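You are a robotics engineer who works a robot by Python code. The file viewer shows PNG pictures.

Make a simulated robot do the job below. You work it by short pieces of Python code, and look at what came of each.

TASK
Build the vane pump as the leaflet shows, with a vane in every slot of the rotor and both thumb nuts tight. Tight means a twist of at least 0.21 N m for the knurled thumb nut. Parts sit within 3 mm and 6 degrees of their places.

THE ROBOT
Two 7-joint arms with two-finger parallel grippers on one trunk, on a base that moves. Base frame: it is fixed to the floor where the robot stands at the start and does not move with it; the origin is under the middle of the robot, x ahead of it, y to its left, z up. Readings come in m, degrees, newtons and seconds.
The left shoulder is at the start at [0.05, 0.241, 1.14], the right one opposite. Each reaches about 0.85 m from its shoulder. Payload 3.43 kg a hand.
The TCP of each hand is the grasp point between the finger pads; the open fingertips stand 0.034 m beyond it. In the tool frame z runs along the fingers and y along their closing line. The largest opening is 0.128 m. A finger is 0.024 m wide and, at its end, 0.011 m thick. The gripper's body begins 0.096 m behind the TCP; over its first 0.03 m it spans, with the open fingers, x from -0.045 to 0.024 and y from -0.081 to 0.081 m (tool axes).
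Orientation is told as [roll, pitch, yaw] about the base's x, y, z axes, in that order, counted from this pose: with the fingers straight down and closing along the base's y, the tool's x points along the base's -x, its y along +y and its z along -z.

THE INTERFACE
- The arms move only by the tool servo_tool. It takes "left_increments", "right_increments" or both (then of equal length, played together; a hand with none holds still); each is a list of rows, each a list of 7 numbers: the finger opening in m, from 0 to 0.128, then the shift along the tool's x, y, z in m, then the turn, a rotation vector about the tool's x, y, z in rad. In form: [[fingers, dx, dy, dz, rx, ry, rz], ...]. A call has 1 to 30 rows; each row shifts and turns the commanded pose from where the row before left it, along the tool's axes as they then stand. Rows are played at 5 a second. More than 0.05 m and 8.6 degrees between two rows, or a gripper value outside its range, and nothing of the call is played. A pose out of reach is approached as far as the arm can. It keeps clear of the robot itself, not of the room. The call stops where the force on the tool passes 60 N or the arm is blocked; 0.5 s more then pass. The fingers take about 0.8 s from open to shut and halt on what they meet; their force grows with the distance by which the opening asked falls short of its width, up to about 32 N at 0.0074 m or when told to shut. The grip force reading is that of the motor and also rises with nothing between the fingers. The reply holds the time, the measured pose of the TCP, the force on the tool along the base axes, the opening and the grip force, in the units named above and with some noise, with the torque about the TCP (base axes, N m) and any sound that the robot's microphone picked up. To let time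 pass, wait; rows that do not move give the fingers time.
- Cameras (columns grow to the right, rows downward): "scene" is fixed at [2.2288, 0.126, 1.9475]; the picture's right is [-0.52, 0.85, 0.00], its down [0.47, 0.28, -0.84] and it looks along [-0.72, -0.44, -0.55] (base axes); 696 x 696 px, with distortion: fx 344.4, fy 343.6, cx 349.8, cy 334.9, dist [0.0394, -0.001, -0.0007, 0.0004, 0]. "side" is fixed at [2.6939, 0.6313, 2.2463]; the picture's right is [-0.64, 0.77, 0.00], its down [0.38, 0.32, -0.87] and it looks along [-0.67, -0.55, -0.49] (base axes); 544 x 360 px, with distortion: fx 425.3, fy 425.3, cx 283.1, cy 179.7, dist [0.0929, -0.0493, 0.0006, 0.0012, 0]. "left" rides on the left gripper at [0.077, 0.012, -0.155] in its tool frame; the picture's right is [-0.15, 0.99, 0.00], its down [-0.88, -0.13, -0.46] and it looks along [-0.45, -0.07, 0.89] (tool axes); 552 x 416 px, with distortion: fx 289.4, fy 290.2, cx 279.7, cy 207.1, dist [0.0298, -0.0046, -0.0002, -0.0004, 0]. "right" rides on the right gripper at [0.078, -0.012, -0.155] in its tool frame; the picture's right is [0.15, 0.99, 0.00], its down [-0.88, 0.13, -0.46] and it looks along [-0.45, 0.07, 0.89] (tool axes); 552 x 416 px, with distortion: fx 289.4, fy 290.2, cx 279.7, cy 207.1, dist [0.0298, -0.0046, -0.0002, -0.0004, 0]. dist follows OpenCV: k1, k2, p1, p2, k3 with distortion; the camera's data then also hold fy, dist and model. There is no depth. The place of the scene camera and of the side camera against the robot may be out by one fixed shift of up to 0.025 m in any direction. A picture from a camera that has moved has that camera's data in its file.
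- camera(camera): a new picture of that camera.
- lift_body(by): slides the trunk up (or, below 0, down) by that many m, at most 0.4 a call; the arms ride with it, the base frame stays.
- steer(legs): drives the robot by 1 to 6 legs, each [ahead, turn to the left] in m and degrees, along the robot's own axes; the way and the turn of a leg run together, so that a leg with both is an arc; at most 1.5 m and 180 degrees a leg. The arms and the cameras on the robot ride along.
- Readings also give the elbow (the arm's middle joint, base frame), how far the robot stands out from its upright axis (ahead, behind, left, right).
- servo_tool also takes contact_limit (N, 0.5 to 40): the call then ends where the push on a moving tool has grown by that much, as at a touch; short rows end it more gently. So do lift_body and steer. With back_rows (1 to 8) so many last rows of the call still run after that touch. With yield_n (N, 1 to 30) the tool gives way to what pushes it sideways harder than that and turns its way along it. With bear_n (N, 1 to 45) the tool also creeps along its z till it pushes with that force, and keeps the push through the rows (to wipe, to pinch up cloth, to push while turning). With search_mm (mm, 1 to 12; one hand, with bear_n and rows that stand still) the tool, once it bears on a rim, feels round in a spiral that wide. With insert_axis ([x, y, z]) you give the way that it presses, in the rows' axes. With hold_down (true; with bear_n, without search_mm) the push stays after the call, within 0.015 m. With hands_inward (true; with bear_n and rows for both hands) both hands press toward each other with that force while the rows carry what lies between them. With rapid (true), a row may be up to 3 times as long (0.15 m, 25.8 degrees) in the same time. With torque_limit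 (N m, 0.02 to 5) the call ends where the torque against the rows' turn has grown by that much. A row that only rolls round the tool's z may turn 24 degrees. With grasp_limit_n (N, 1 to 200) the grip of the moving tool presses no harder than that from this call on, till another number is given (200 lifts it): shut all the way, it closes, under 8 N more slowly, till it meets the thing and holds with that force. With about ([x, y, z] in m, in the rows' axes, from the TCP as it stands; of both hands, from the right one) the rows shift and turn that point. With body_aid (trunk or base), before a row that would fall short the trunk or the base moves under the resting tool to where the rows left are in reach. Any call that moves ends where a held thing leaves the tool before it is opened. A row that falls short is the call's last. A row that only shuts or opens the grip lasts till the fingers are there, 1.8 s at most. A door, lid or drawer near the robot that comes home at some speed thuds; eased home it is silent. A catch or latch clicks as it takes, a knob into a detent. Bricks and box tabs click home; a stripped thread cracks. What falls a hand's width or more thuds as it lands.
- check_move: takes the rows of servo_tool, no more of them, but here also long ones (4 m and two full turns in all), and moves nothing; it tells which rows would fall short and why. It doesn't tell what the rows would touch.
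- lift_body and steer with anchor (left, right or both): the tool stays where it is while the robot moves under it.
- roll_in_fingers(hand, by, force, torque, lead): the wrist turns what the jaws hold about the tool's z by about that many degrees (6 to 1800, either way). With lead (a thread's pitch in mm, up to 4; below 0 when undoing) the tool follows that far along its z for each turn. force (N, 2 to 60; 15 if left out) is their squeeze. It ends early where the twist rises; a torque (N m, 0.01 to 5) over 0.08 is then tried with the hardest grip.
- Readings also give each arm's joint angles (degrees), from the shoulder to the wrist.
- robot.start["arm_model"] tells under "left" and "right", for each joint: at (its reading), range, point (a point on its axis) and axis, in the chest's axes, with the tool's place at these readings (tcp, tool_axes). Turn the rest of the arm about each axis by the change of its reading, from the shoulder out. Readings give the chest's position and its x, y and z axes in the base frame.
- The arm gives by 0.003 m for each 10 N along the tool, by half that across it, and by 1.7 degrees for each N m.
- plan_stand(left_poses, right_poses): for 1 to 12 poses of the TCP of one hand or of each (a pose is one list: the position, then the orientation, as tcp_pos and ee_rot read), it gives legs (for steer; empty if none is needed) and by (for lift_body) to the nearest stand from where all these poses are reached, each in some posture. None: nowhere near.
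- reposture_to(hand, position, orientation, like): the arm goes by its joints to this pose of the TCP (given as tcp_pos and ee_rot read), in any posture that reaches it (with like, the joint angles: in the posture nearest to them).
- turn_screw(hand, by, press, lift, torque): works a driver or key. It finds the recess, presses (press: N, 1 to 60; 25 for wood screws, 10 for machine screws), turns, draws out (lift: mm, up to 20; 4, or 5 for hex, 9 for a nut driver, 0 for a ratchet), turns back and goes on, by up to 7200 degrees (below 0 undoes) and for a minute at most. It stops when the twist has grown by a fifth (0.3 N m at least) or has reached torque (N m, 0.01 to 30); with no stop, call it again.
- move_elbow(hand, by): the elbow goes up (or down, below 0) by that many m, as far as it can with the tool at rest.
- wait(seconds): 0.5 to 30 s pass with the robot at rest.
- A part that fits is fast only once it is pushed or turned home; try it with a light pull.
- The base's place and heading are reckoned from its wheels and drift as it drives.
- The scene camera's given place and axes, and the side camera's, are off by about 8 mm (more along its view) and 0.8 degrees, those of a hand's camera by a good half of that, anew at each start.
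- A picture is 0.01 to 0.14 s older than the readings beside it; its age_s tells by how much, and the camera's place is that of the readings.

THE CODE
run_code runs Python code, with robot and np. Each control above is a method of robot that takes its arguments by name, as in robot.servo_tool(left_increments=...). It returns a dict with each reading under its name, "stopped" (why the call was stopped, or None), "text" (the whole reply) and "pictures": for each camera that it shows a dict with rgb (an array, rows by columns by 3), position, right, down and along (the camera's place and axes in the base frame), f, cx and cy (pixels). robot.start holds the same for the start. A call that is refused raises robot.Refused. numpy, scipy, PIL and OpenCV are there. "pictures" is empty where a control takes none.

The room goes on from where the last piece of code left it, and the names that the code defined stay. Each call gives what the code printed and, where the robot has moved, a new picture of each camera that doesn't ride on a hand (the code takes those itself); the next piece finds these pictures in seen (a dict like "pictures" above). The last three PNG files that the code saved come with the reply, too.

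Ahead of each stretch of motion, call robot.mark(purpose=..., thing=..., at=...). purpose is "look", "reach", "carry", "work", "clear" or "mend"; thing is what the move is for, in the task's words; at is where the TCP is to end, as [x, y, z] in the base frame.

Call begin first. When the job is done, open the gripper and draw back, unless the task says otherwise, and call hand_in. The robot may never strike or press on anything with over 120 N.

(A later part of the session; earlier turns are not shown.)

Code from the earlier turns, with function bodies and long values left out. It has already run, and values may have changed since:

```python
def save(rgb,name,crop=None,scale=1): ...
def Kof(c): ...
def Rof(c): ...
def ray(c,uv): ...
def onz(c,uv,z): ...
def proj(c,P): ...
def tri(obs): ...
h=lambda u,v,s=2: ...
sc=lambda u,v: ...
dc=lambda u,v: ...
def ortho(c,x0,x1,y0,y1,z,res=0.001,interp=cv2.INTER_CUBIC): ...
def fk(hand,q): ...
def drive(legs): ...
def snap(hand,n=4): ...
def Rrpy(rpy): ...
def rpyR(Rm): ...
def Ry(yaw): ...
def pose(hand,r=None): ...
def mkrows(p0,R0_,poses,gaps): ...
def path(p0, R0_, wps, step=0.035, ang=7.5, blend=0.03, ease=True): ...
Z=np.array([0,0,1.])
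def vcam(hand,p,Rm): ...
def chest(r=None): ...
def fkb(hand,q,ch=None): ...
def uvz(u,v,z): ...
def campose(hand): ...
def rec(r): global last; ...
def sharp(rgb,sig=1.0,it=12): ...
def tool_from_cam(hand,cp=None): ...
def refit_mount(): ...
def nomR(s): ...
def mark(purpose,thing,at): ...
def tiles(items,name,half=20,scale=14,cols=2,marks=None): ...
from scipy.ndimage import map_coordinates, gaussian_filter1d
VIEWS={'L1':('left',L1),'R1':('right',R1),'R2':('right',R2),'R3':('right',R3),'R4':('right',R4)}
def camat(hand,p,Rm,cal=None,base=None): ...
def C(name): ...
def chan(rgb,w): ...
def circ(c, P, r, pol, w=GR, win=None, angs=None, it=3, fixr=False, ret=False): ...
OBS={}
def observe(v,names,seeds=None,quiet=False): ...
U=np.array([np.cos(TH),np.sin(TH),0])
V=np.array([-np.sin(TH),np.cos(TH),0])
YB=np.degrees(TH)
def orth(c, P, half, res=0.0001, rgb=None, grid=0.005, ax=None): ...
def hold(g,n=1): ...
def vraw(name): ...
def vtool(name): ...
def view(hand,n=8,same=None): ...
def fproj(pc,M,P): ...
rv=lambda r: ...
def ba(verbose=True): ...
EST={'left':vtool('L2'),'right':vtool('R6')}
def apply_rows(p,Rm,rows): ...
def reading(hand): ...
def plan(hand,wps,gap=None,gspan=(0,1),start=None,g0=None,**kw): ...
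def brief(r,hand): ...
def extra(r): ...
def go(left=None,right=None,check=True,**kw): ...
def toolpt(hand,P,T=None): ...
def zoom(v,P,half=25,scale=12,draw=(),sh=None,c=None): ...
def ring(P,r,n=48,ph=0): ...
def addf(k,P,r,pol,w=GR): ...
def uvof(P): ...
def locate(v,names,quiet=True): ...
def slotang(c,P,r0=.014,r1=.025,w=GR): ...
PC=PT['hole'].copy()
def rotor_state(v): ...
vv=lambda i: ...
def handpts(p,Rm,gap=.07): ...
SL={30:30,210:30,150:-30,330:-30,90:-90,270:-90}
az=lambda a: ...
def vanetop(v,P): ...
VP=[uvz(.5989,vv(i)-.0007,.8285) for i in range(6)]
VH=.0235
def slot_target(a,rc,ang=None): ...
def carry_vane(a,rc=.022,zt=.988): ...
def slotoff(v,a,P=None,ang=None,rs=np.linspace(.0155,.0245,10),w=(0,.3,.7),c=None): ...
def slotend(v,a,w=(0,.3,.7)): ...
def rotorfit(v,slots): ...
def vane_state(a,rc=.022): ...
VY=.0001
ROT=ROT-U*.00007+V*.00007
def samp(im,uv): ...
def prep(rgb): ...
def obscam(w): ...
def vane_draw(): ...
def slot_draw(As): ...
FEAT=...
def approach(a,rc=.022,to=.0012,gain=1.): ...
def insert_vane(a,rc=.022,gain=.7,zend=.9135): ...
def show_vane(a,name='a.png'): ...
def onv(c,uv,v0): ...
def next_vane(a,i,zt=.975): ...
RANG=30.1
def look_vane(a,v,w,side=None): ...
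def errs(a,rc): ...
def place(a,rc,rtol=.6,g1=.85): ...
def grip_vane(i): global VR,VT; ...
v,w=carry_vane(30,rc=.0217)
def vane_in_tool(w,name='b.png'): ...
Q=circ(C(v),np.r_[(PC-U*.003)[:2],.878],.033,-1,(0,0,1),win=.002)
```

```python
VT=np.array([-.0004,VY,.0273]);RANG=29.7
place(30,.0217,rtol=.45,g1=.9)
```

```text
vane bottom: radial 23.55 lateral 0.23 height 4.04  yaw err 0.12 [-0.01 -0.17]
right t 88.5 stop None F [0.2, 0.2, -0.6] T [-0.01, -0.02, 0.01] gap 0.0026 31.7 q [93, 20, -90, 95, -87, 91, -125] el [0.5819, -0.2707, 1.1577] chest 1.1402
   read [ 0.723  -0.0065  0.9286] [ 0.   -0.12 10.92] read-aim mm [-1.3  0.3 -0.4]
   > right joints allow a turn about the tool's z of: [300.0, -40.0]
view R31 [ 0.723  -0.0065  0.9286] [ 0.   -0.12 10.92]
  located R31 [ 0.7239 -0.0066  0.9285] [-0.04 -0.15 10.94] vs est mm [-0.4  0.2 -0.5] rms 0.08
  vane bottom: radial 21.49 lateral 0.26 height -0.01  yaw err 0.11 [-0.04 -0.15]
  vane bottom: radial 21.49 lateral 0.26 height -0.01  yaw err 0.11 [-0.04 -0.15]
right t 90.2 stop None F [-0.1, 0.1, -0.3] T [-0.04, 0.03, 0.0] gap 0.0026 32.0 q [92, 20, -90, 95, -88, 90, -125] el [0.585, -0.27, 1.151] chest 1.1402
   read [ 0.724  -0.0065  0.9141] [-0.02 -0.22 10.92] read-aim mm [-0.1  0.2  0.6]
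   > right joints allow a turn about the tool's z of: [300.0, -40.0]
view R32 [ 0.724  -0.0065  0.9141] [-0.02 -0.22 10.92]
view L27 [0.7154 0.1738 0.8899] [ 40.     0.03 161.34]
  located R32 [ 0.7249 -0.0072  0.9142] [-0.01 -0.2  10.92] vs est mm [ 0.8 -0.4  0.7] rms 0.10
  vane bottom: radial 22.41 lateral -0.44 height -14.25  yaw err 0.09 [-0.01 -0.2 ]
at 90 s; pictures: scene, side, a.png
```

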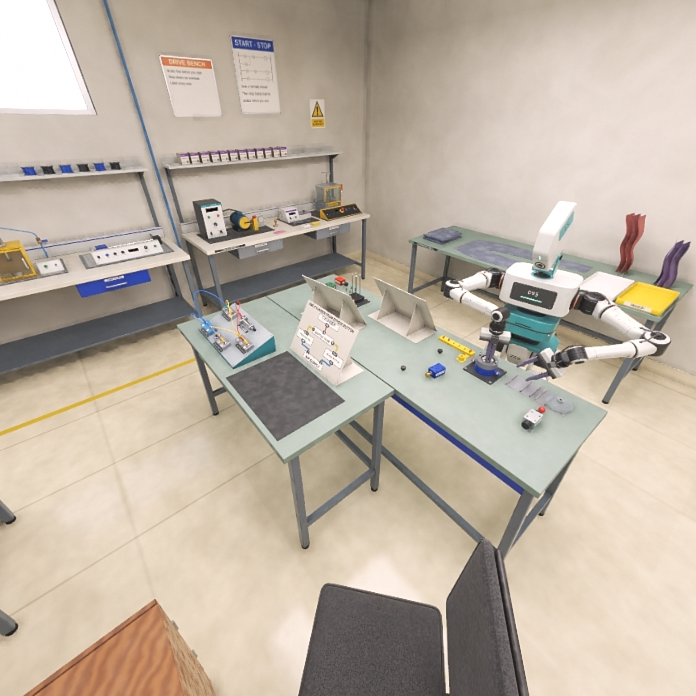

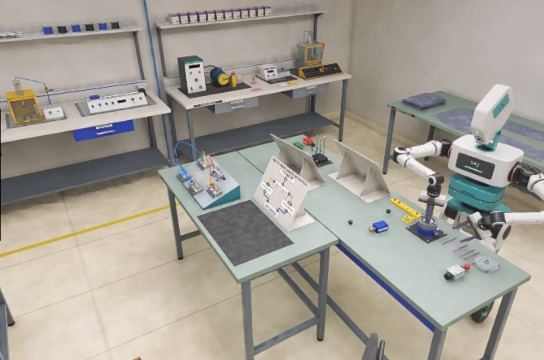

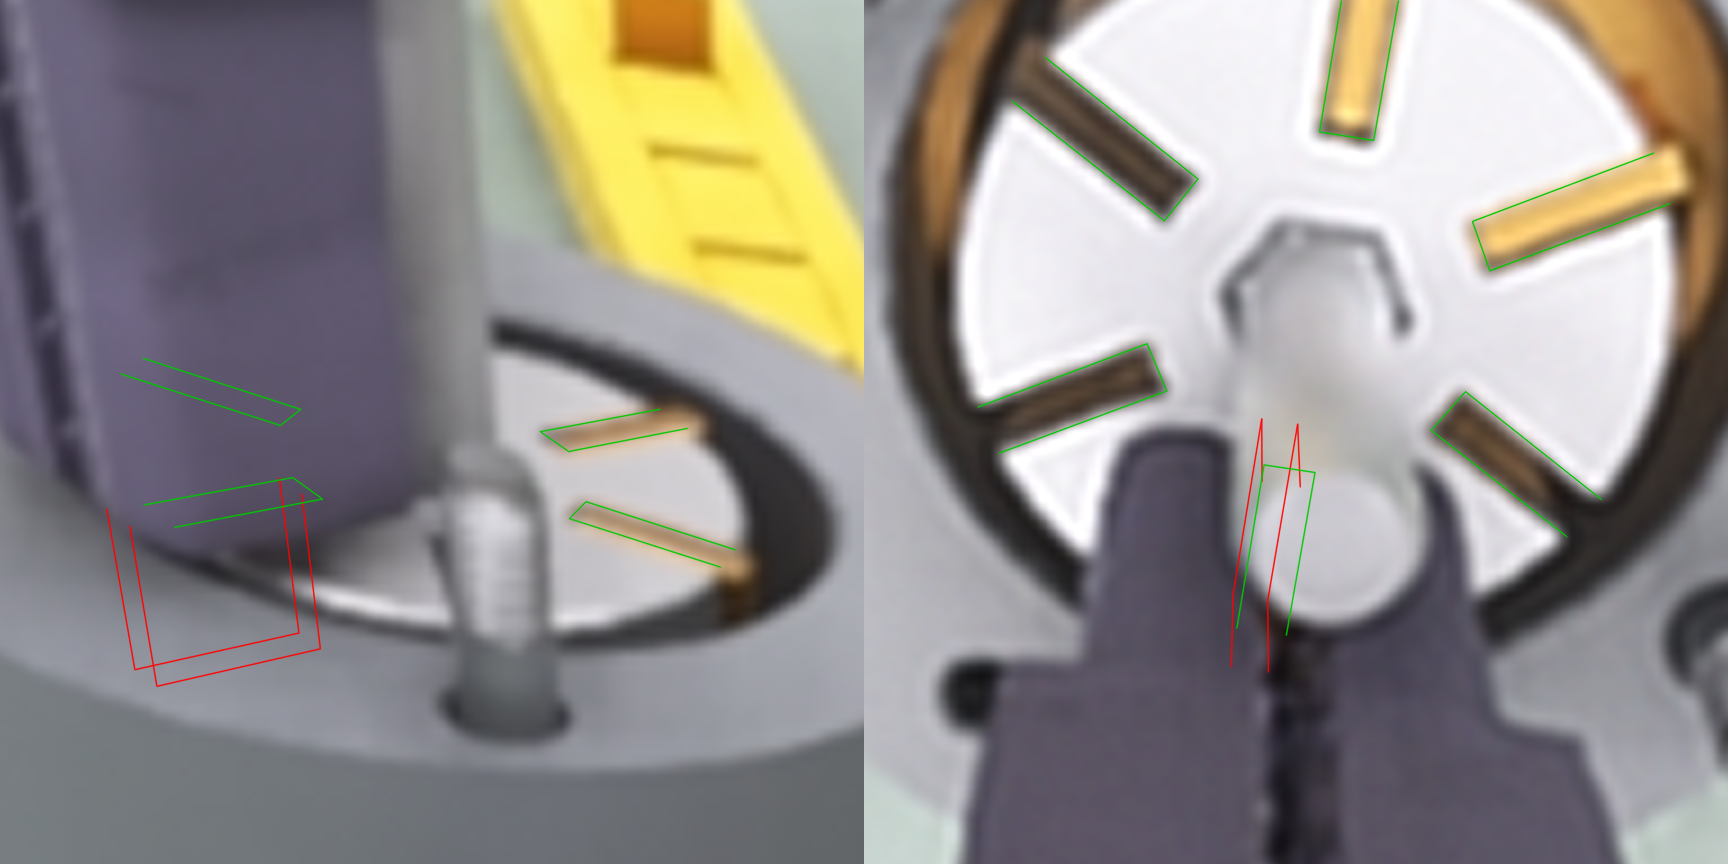

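```python
def grip_vane(i):
    global VT,VR
    fs={0:['holder'],1:['s1','holder'],5:['s1']}[i]
    v=view('right');locate(v,fs);Q=vanetop(v,VP[i]);off=toolpt('right',Q[0]);print('  vane',uvof(Q[0]-VP[i]),Q[1:],'in tool',off)
    assert abs(off[1])<.003 and abs(off[0])<.003 and .023<off[2]<.029
    dy=off[1]*.8 if abs(off[1])>.001 else 0
    r=go(right=[[0,0,dy,0,0,0,0]]+(hold(0,3) if dy else []))
    v2=view('right');locate(v2,fs);VT=toolpt('right',Q[0]);VR=EST['right'][1].T@np.c_[U,V,Z];print('  VT',VT);VT[1]=VY;VT[2]-=.0005;VT[0]+=.0003
    assert .002<r['right_finger_gap']<.004
next_vane(30,5,zt=.98);grip_vane(5)
v,w=carry_vane(330,rc=.0215);look_vane(330,v,w,[270,90]);vane_in_tool(w)
```

```text
right t 91.0 stop None F [-0.1, -0.4, 0.3] T [-0.01, 0.02, 0.0] gap 0.0156 0.0 q [92, 20, -90, 95, -88, 90, -125] el [0.585, -0.27, 1.151] chest 1.1402
   read [ 0.724  -0.0065  0.9141] [-0.02 -0.22 10.92] read-aim mm [-0.9  0.7 -0.1]
   > right joints allow a turn about the tool's z of: [300.0, -40.0]
right t 94.3 stop None F [0.5, 0.9, 0.3] T [0.01, 0.01, 0.0] gap 0.0156 0.0 q [88, 50, -98, 130, -97, 84, -89] el [0.4827, -0.3931, 1.129] chest 1.1391
   read [ 0.5924 -0.1169  0.8562] [ -0.31   0.19 -18.96] read-aim mm [-0.7 -0.3  0.7]
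   > right joints allow a turn about the tool's z of: [260.0, -80.0]
view L28 [0.7155 0.1738 0.89  ] [ 40.     0.03 161.34]
  slots [(30, (np.float64(-0.4), np.float64(3.4), np.float64(3.7))), (330, (np.float64(0.3), np.float64(3.6), np.float64(5.2)))]
view R33 [ 0.5924 -0.1169  0.8562] [ -0.31   0.19 -18.96]
  located R33 [ 0.5922 -0.1167  0.8562] [ -0.31   0.19 -18.96] vs est mm [-0.8 -0.1  0.7] rms 0.01
  vane [0.0001 0.0001 0.    ] (np.float64(2.8), np.float64(15.5)) in tool [-0.001   0.0007  0.0277]
right t 94.8 stop None F [0.2, 0.0, -0.1] T [0.05, 0.04, -0.02] gap 0.003 31.8 q [88, 50, -98, 130, -97, 84, -89] el [0.4827, -0.3931, 1.129] chest 1.1391
   read [ 0.5924 -0.1167  0.8564] [ -0.29   0.19 -18.97] read-aim mm [0.2 0.  0.2]
   > right joints allow a turn about the tool's z of: [260.0, -80.0]
view R34 [ 0.5924 -0.1167  0.8564] [ -0.29   0.19 -18.97]
  located R34 [ 0.5923 -0.1165  0.8564] [ -0.29   0.19 -18.96] vs est mm [0.1 0.2 0.2] rms 0.01
  VT [-0.001   0.0005  0.0279]
right t 98.2 stop None F [-0.3, -0.8, 0.0] T [-0.02, -0.01, 0.01] gap 0.0028 31.5 q [96, 24, -92, 99, -85, 90, -66] el [0.5695, -0.2905, 1.1664] chest 1.1403
   read [ 0.7164 -0.0258  0.9326] [  0.19  -0.25 -48.72] read-aim mm [-0.6  0.8  0. ]
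   > right joints allow a turn about the tool's z of: [240.0, -100.0]
view R35 [ 0.7164 -0.0258  0.9326] [  0.19  -0.25 -48.72]
view L29 [0.7155 0.1739 0.8899] [ 40.     0.02 161.34]
  located R35 [ 0.7163 -0.0264  0.9326] [  0.19  -0.29 -48.71] vs est mm [-0.6  0.2  0.1] rms 0.07
  vane bottom: radial 21.30 lateral -0.21 height 4.09  yaw err 0.46 [ 0.19 -0.29]
  slot 270 (np.float64(0.0), np.float64(3.8), np.float64(9.4))
  slot 90 (np.float64(-0.25), np.float64(3.9), np.float64(9.3))
  z 0.043 ['-9.20 7.65 mid -0.78', '-9.90 8.05 mid -0.93']
  z 0.0455 ['-9.50 8.10 mid -0.70', '-9.90 7.05 mid -1.43']
  z 0.0475 ['-9.30 7.70 mid -0.80', '-10.05 8.30 mid -0.88']
  bottom 51.2 VT [-0.0007  0.0001  0.0274] tilt -7.862063698958075e-05
at 98 s; pictures: scene, side, l.png, a.png, b.png
```

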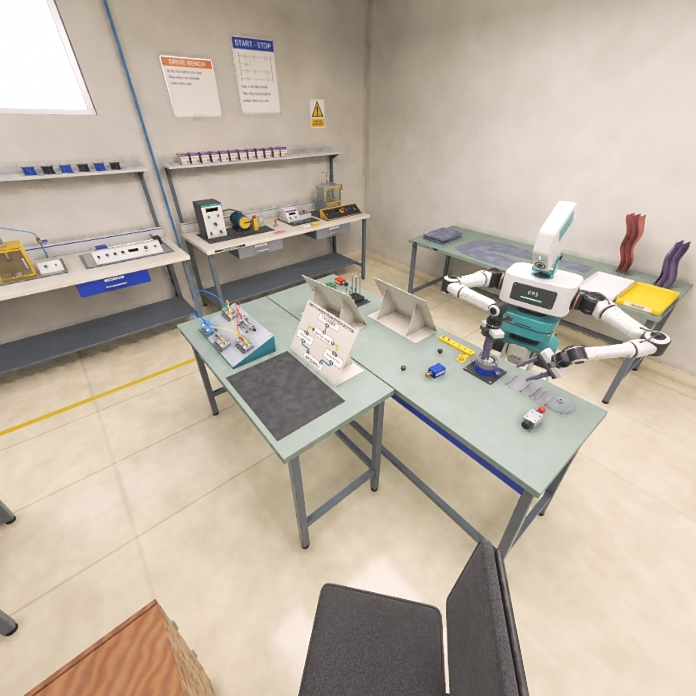

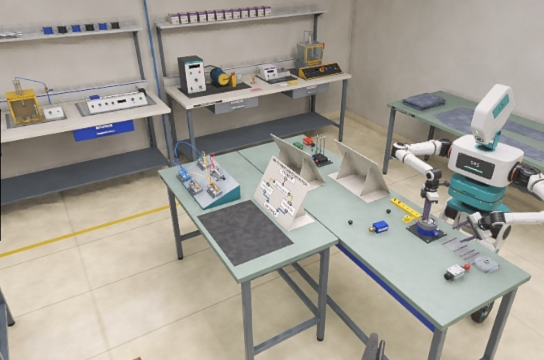

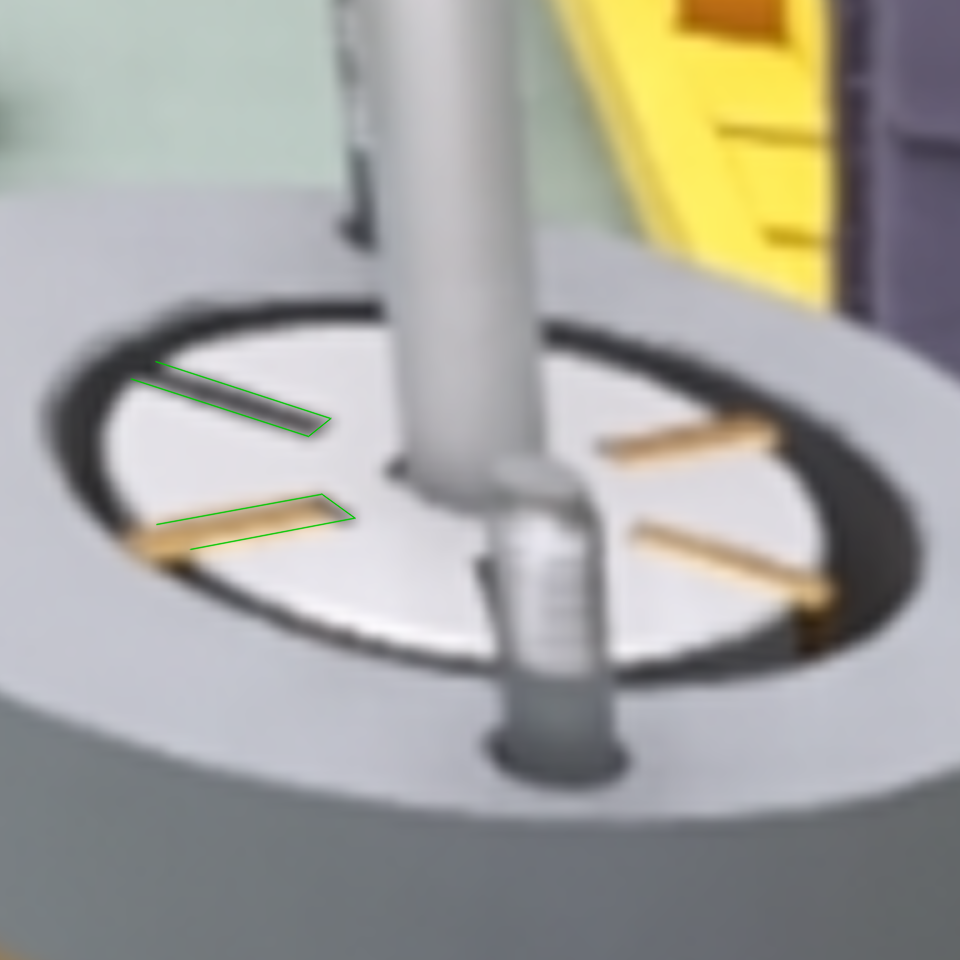

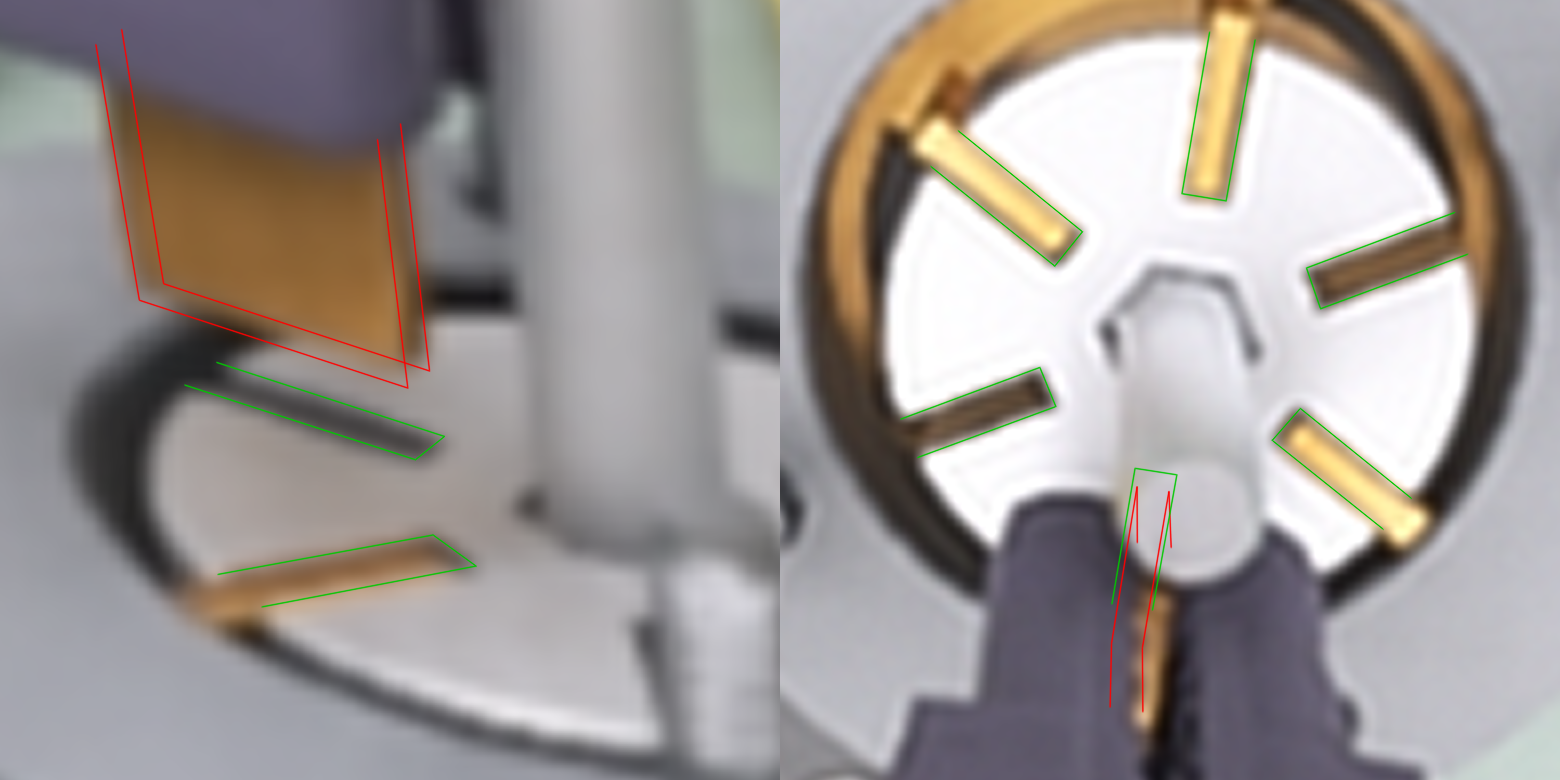

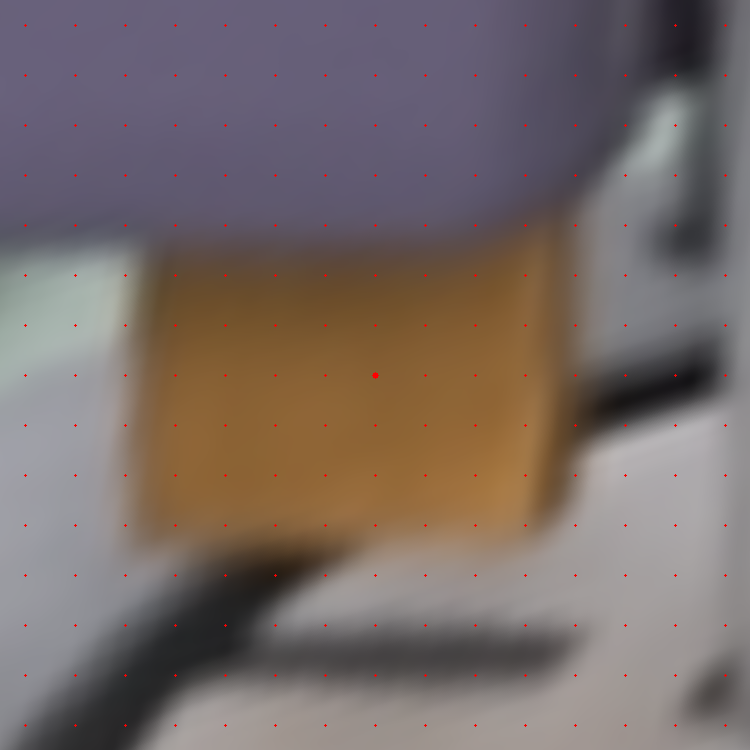

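```python
insert_vane(330,.0217,gain=.7);show_vane(330)
```

```text
vane bottom: radial 21.30 lateral -0.21 height 4.09  yaw err 0.46 [ 0.19 -0.29]
right t 100.0 stop None F [-0.5, 0.1, -0.3] T [-0.02, 0.01, 0.01] gap 0.0028 32.0 q [94, 24, -93, 98, -87, 88, -66] el [0.5745, -0.2902, 1.1596] chest 1.1403
   read [ 0.7172 -0.0246  0.9132] [  0.09  -0.27 -48.74] read-aim mm [ 0.5  1.9 -0.3]
   > right joints allow a turn about the tool's z of: [240.0, -100.0]
view R36 [ 0.7172 -0.0246  0.9132] [  0.09  -0.27 -48.74]
view L30 [0.7154 0.1738 0.8899] [ 40.     0.02 161.34]
  located R36 [ 0.7176 -0.0259  0.9135] [  0.11  -0.27 -48.71] vs est mm [0.9 0.6 0. ] rms 0.12
  vane bottom: radial 21.74 lateral 0.92 height -15.04  yaw err 0.46 [ 0.11 -0.27]
at 100 s; pictures: scene, side, a.png
```

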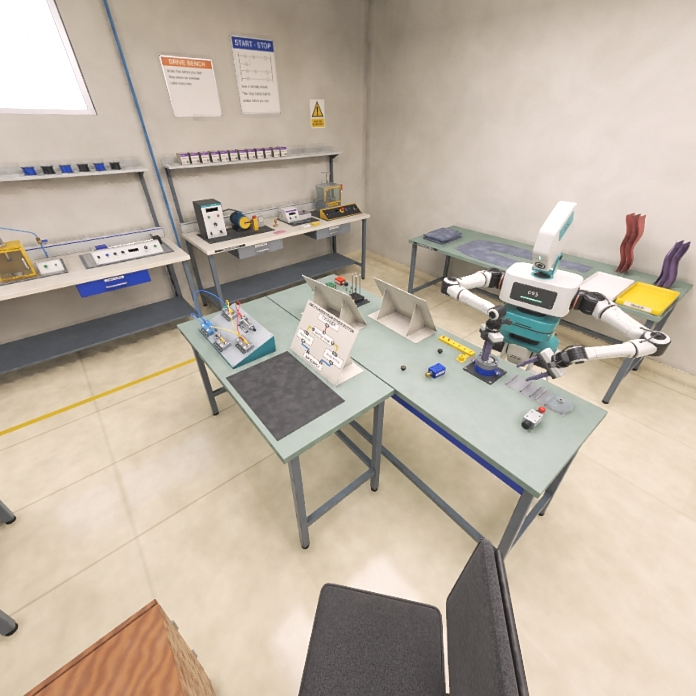

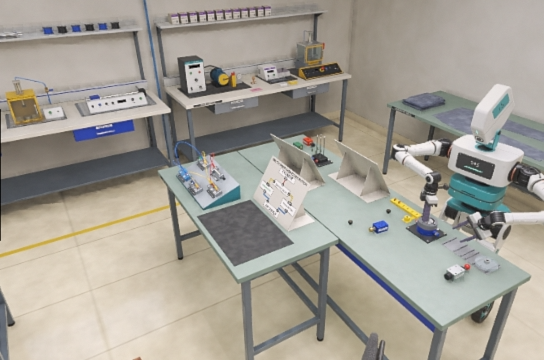

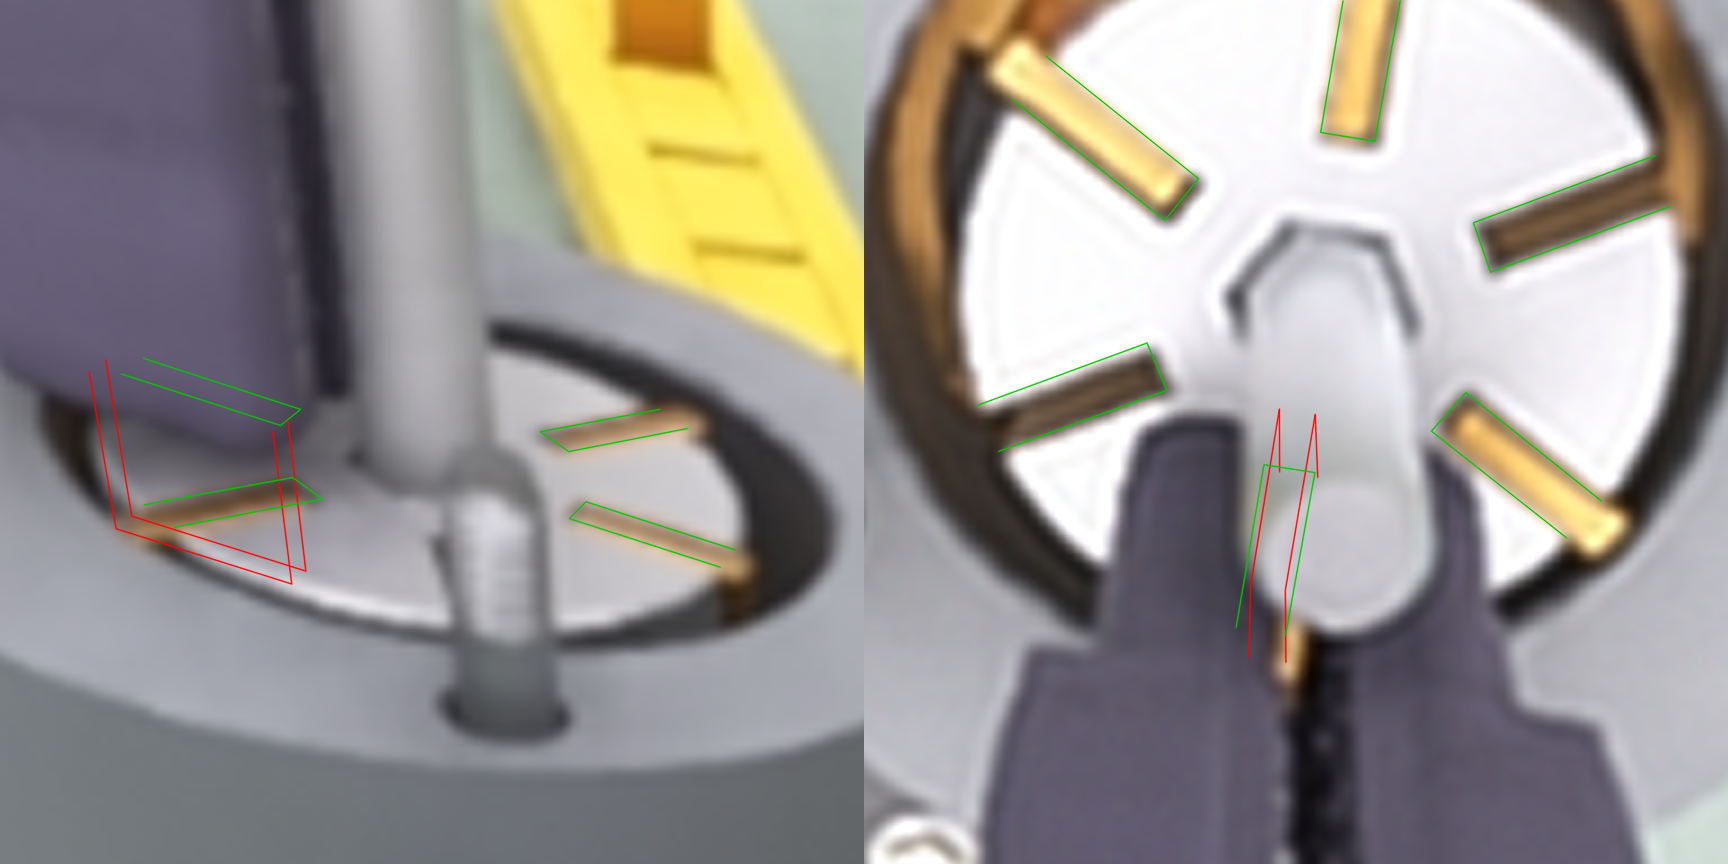

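```python
print([slotoff('R36',k) for k in (90,270)])
RANG=29.7+np.mean([slotoff('R36',k)[0] for k in (90,270)])/20*57.3;print(RANG)
def carry_vane(a,rc=.022,zt=.988,out=.003):
    S,Rt,a2=slot_target(a,rc);p0,R0_=EST['right'];pt=S+Z*.0045-Rt@(VT+[0,0,VH])
    mark("carry","vane",np.r_[pt[:2],.913])
    top=np.r_[(pt+az(a2)*out)[:2],zt];m=p0+(top-p0)*.45;m[2]=zt-.012
    go(right=plan('right',[(p0+Z*.032,Ry(YB)),(m,Ry(YB+SL[a]*.5)),(top,Rt),(pt+Z*.012,Rt)],step=.026,blend=.018)+mkrows(pt+Z*.012,Rt,[(pt+Z*.005,Rt),(pt+Z*.001,Rt),(pt,Rt)],[0]*3))
    v=view('right');w=view('left');return v,w
next_vane(330,1,zt=.98);grip_vane(1)
v,w=carry_vane(270,rc=.022,zt=.982,out=.001);look_vane(270,v,w,[90]);save(VIEWS[v][1]['rgb'],'r.png',scale=2)
```

```text
[(np.float64(-0.15), np.float64(3.9), np.float64(9.6)), (np.float64(0.5), np.float64(3.8), np.float64(10.4))]
30.201375
right t 100.9 stop None F [0.5, 0.6, 0.9] T [-0.01, 0.01, -0.01] gap 0.0155 0.1 q [94, 24, -93, 98, -87, 88, -65] el [0.5745, -0.2902, 1.1596] chest 1.1403
   read [ 0.7168 -0.0254  0.9136] [  0.08  -0.24 -49.21] read-aim mm [-0.7  0.5  0.1]
   > right joints allow a turn about the tool's z of: [240.0, -100.0]
right t 104.9 stop None F [-1.1, 0.5, -0.1] T [-0.07, -0.03, 0.03] gap 0.0155 0.1 q [84, 82, -95, 134, -98, 83, -116] el [0.3203, -0.4482, 1.131] chest 1.14
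   read [ 0.5451 -0.2534  0.8549] [  0.24   0.15 -19.35] read-aim mm [-1.4 -0.6 -0.6]
   > right joints allow a turn about the tool's z of: [280.0, -50.0]
view L31 [0.7154 0.1738 0.89  ] [ 40.     0.03 161.34]
  slots [(30, (np.float64(-0.25), np.float64(3.3), np.float64(3.4))), (330, (np.float64(0.25), np.float64(3.7), np.float64(3.2)))]
view R37 [ 0.5451 -0.2534  0.8549] [  0.24   0.15 -19.35]
  located R37 [ 0.5444 -0.2532  0.8543] [  0.25   0.19 -19.36] vs est mm [-2.1 -0.4 -1.2] rms 0.07
  vane [-0.0001 -0.0002  0.    ] (np.float64(2.9), np.float64(15.8)) in tool [-0.0018  0.0008  0.0258]
right t 105.7 stop None F [0.7, -0.7, 0.2] T [-0.01, 0.04, -0.01] gap 0.003 31.8 q [84, 82, -95, 134, -98, 83, -116] el [0.3203, -0.4482, 1.131] chest 1.14
   read [ 0.5451 -0.2533  0.8549] [  0.24   0.14 -19.35] read-aim mm [ 0.7 -0.1  0.6]
   > right joints allow a turn about the tool's z of: [280.0, -50.0]
view R38 [ 0.5451 -0.2533  0.8549] [  0.24   0.14 -19.35]
  located R38 [ 0.5442 -0.2532  0.8544] [  0.26   0.19 -19.36] vs est mm [-0.1  0.   0.1] rms 0.09
  VT [-0.002   0.0008  0.0259]
right t 109.8 stop None F [-0.1, 0.4, -0.3] T [0.02, -0.02, 0.0] gap 0.0027 31.9 q [97, 26, -94, 103, -84, 88, -4] el [0.5662, -0.3003, 1.1753] chest 1.1404
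   read [ 0.6964 -0.0283  0.9301] [  -0.12   -0.08 -108.27] read-aim mm [-0.4  1.6 -1. ]
   > right joints allow a turn about the tool's z of: [200.0, -160.0]
view R39 [ 0.6964 -0.0283  0.9301] [  -0.12   -0.08 -108.27]
view L32 [0.7155 0.1739 0.8898] [ 40.    -0.03 161.35]
  located R39 [ 0.6964 -0.0284  0.9305] [  -0.07   -0.13 -108.23] vs est mm [-0.5  1.5 -0.6] rms 0.07
  vane bottom: radial 20.96 lateral -0.98 height 3.92  yaw err 0.43 [-0.07 -0.13]
  slot 90 (np.float64(-0.3), np.float64(3.8), np.float64(9.8))
at 110 s; pictures: scene, side, l.png, a.png, r.png
```

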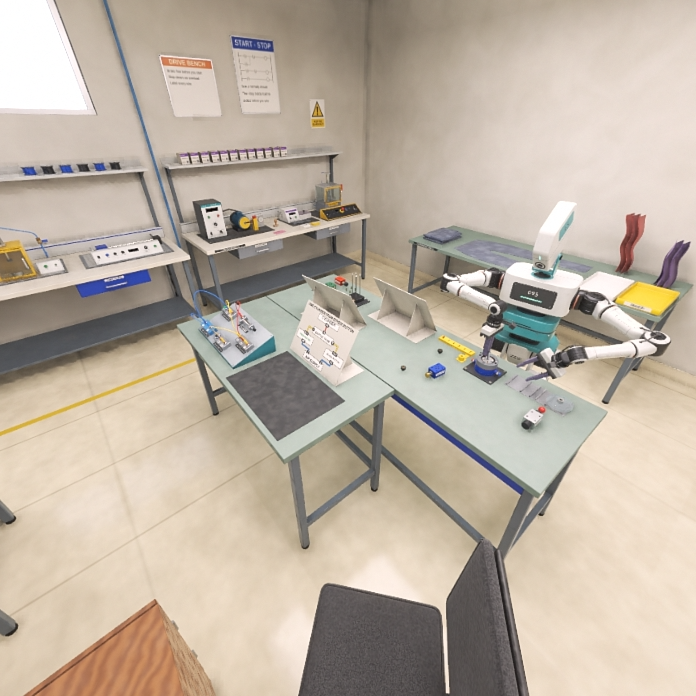

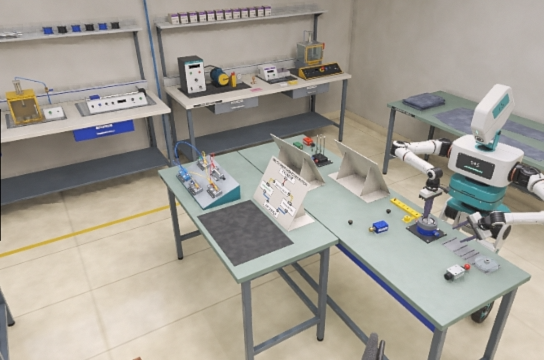

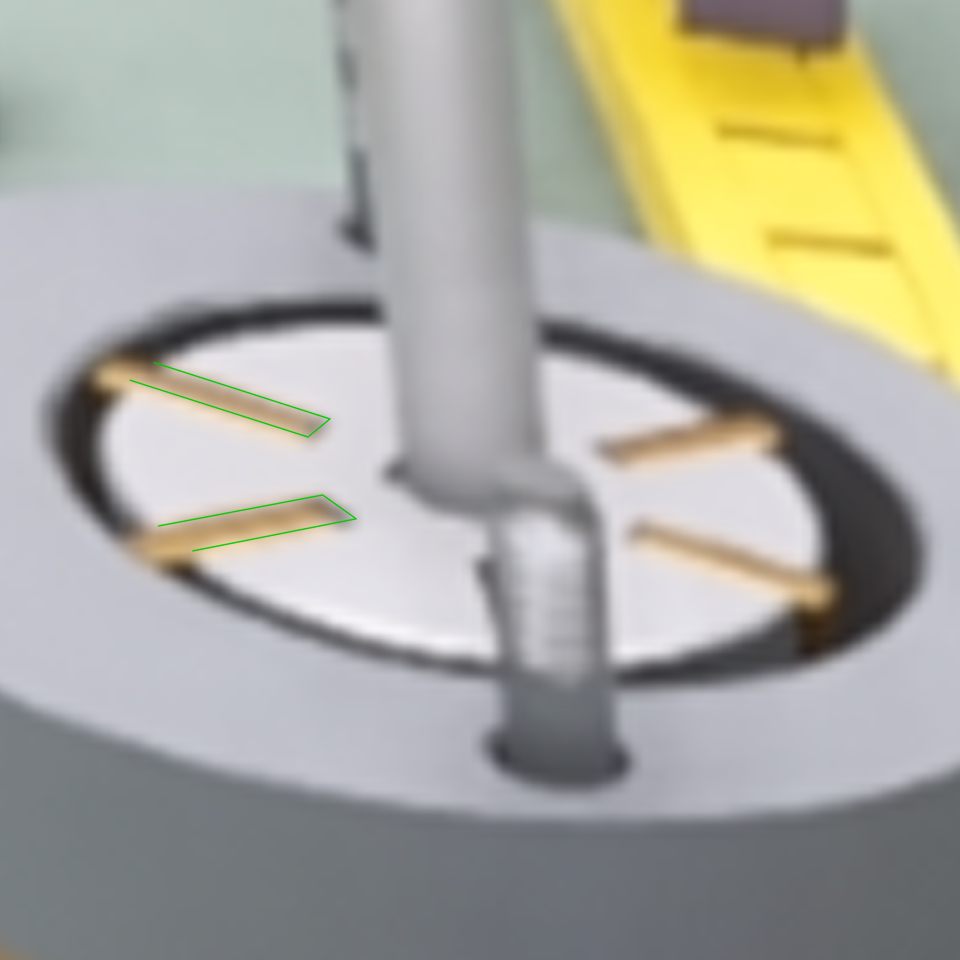

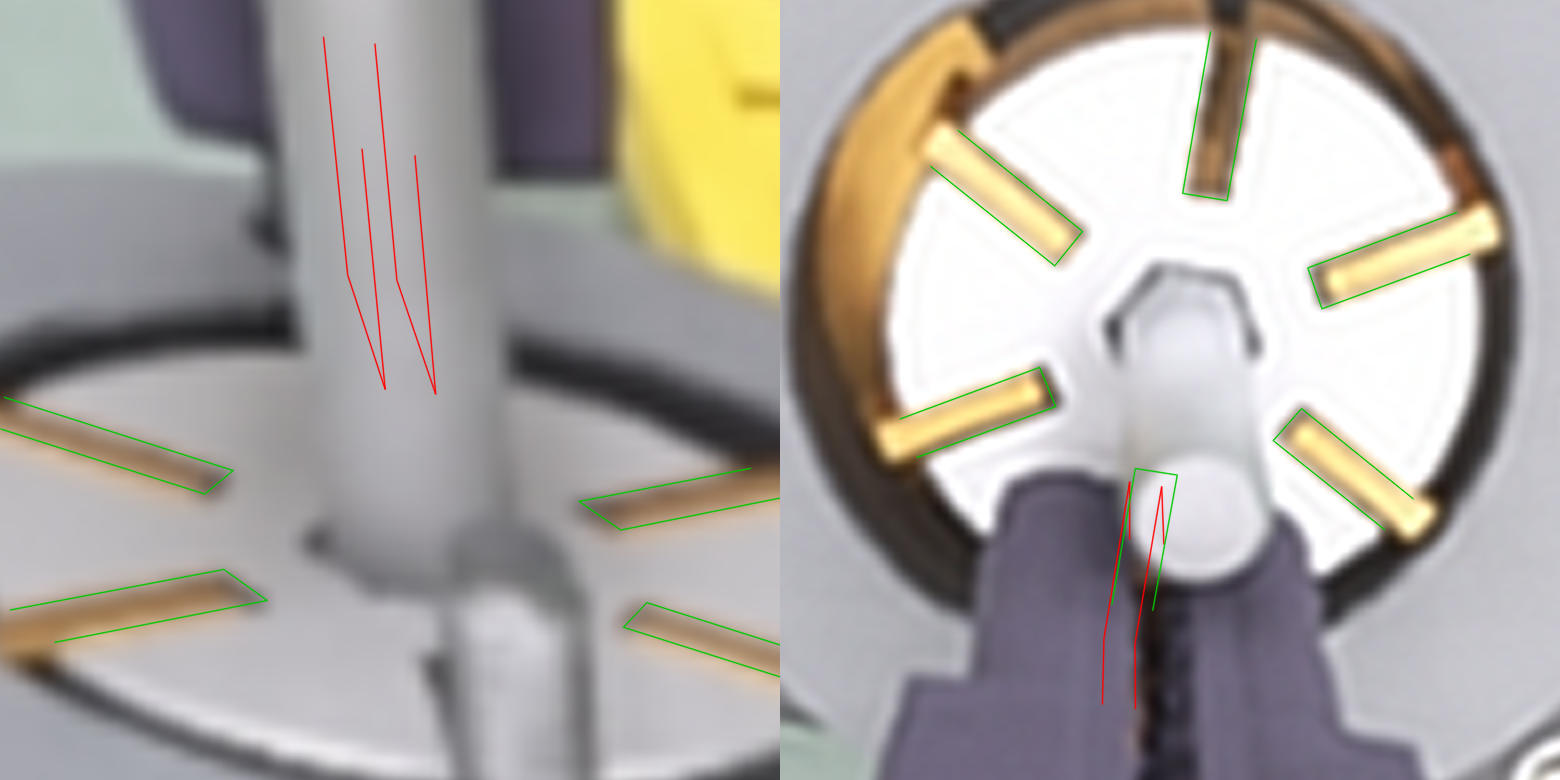

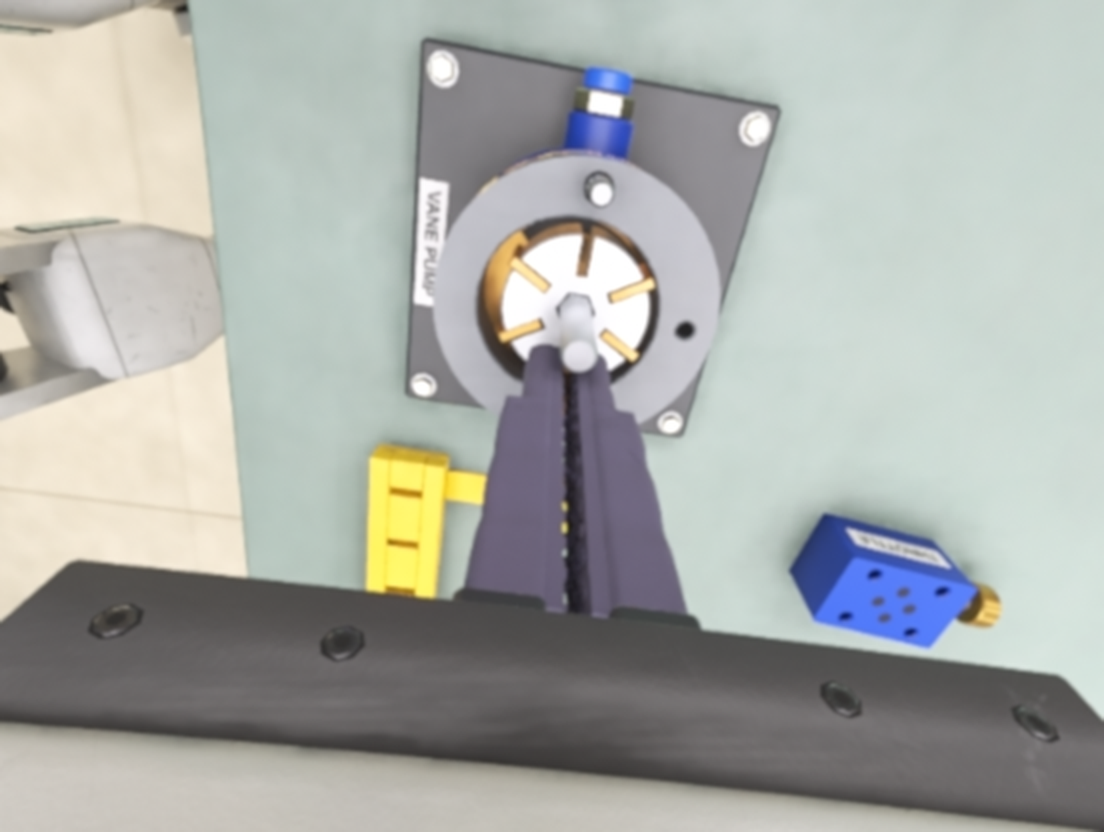

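```python
x,e=rotorfit(v,[30,90,150,210,330]);print(x,e)
ROT=ROT+U*x[0]*1e-3+V*x[1]*1e-3;RANG+=x[2]
place(270,.0224,rtol=.9,g1=.85)
```

```text
[0.24 0.16 0.02] [ 0.03 -0.02  0.    0.01 -0.02]
  vane bottom: radial 21.11 lateral -1.23 height 3.92  yaw err 0.41 [-0.07 -0.13]
right t 110.5 stop None F [0.2, -0.5, 0.1] T [0.01, -0.01, 0.02] gap 0.0027 32.1 q [97, 26, -94, 103, -84, 88, -4] el [0.5668, -0.3015, 1.1751] chest 1.1404
   read [ 0.6963 -0.0311  0.9269] [  -0.09   -0.12 -108.28] read-aim mm [-0.7 -1.3 -0.2]
   > right joints allow a turn about the tool's z of: [200.0, -160.0]
view R40 [ 0.6963 -0.0311  0.9269] [  -0.09   -0.12 -108.28]
  located R40 [ 0.697  -0.0295  0.9273] [  -0.05   -0.16 -108.24] vs est mm [-0.1  0.4  0.2] rms 0.07
  vane bottom: radial 21.90 lateral -0.33 height 0.72  yaw err 0.41 [-0.05 -0.16]
  vane bottom: radial 21.90 lateral -0.33 height 0.72  yaw err 0.41 [-0.05 -0.16]
right t 112.2 stop None F [0.2, -0.1, -0.2] T [0.03, 0.03, 0.01] gap 0.0027 32.1 q [96, 26, -95, 103, -86, 86, -4] el [0.5672, -0.3018, 1.1673] chest 1.1404
   read [ 0.6973 -0.0305  0.9136] [  -0.14   -0.08 -108.26] read-aim mm [ 0.2 -0.6  0.1]
   > right joints allow a turn about the tool's z of: [200.0, -160.0]
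view R41 [ 0.6973 -0.0305  0.9136] [  -0.14   -0.08 -108.26]
view L33 [0.7155 0.1739 0.8899] [ 40.     0.02 161.34]
  located R41 [ 0.6978 -0.0306  0.9133] [  -0.06   -0.14 -108.23] vs est mm [ 0.7 -0.7 -0.2] rms 0.09
  vane bottom: radial 22.71 lateral 0.79 height -13.34  yaw err 0.42 [-0.06 -0.14]
at 112 s; pictures: scene, side, a.png
```

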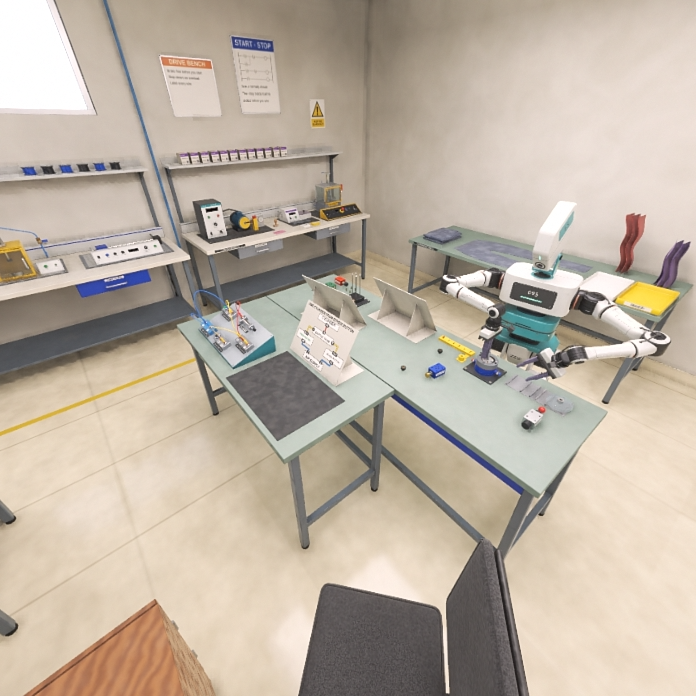

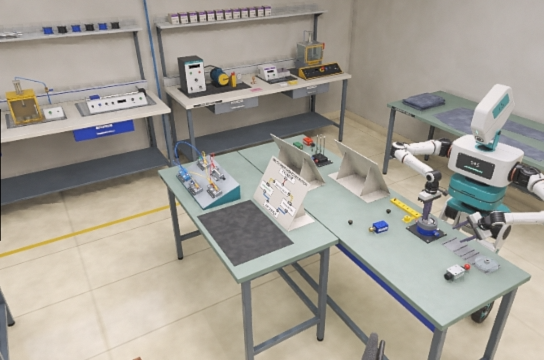

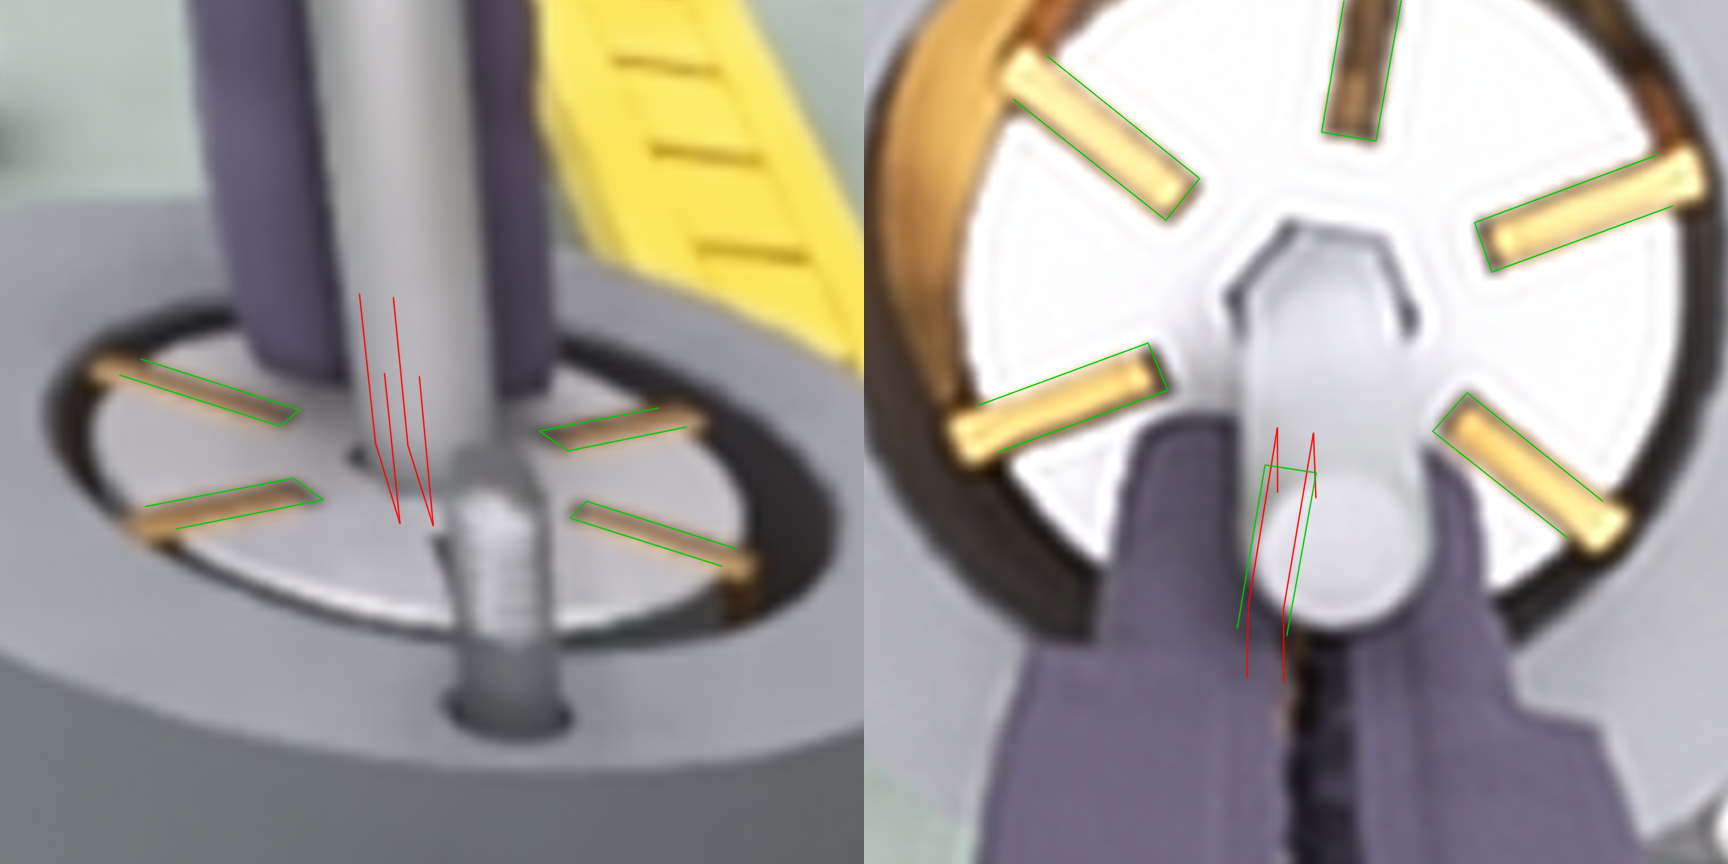

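```python
x,e=rotorfit('R41',[30,90,150,210,330]);print(x,e)
ROT=ROT+U*x[0]*1e-3+V*x[1]*1e-3;RANG+=x[2]
next_vane(270,0,zt=.972);grip_vane(0)
FEAT[-90]=['s1','s2','s3','s4','studL']
v,w=carry_vane(90,rc=.0222,zt=.988,out=.004);look_vane(90,v,w,[150,30]);save(VIEWS[v][1]['rgb'],'r.png',scale=2)
```

```text
[ 0.26 -0.12  0.64] [ 0.01 -0.01  0.01 -0.   -0.  ]
right t 113.2 stop None F [0.5, 0.6, 0.3] T [-0.02, -0.01, 0.01] gap 0.0158 0.2 q [96, 26, -95, 103, -86, 86, -4] el [0.5672, -0.3018, 1.1673] chest 1.1404
   read [ 0.6972 -0.0305  0.9136] [  -0.14   -0.08 -108.26] read-aim mm [-0.5  0.1  0.4]
   > right joints allow a turn about the tool's z of: [200.0, -160.0]
right t 117.5 stop None F [0.9, 1.0, 0.4] T [0.01, -0.02, -0.03] gap 0.0158 0.1 q [84, 89, -95, 134, -98, 82, -124] el [0.2822, -0.4461, 1.1326] chest 1.1408
   read [ 0.5326 -0.2877  0.8572] [  0.14  -0.19 -19.32] read-aim mm [-2.3 -0.8  1.7]
   > right joints allow a turn about the tool's z of: [290.0, -40.0]
view L34 [0.7154 0.1739 0.8899] [ 40.     0.03 161.34]
  slots [(30, (np.float64(-0.2), np.float64(3.2), np.float64(3.7))), (330, (np.float64(-0.2), np.float64(3.6), np.float64(3.1)))]
view R42 [ 0.5326 -0.2877  0.8572] [  0.14  -0.19 -19.32]
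  located R42 [ 0.532  -0.2877  0.8565] [  0.12  -0.18 -19.31] vs est mm [-2.9 -0.8  1. ] rms 0.02
  vane [-0.0005 -0.0007  0.    ] (np.float64(2.8), np.float64(15.5)) in tool [-0.0019  0.0009  0.028 ]
right t 118.3 stop None F [-0.4, -0.1, 0.3] T [0.01, -0.02, 0.02] gap 0.0031 31.6 q [83, 88, -95, 133, -98, 82, -124] el [0.2822, -0.4461, 1.1326] chest 1.1408
   read [ 0.5331 -0.2868  0.8566] [  0.16  -0.19 -18.76] read-aim mm [1.1 0.9 0.2]
   > right joints allow a turn about the tool's z of: [290.0, -40.0]
view R43 [ 0.5331 -0.2868  0.8566] [  0.16  -0.19 -18.76]
  located R43 [ 0.533  -0.2873  0.8561] [  0.13  -0.18 -18.77] vs est mm [ 1.   0.4 -0.4] rms 0.00
  VT [-0.0011  0.0002  0.0276]
right t 123.0 stop None F [-0.4, -1.0, -0.4] T [0.01, -0.02, 0.01] gap 0.0027 31.8 q [98, 18, -94, 96, -83, 88, -3] el [0.5851, -0.2596, 1.1797] chest 1.1401
   read [0.7137 0.0105 0.9327] [  -0.19   -0.07 -108.3 ] read-aim mm [ 2.7 -0.6 -0.1]
   > right joints allow a turn about the tool's z of: [200.0, -170.0]
view R44 [0.7137 0.0105 0.9327] [  -0.19   -0.07 -108.3 ]
view L35 [0.7154 0.1739 0.8899] [ 40.     0.02 161.34]
dropped ['s4']
  located R44 [0.7135 0.0107 0.9325] [  -0.16   -0.21 -108.34] vs est mm [ 2.6 -0.4 -0.3] rms 0.12
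  vane bottom: radial 22.51 lateral -2.40 height 4.25  yaw err -0.33 [-0.16 -0.21]
  slot 150 (np.float64(-0.05), np.float64(4.5), np.float64(5.3))
  slot 30 (np.float64(1.1), np.float64(6.4), np.float64(0.1))
at 123 s; pictures: scene, side, l.png, a.png, r.png
```

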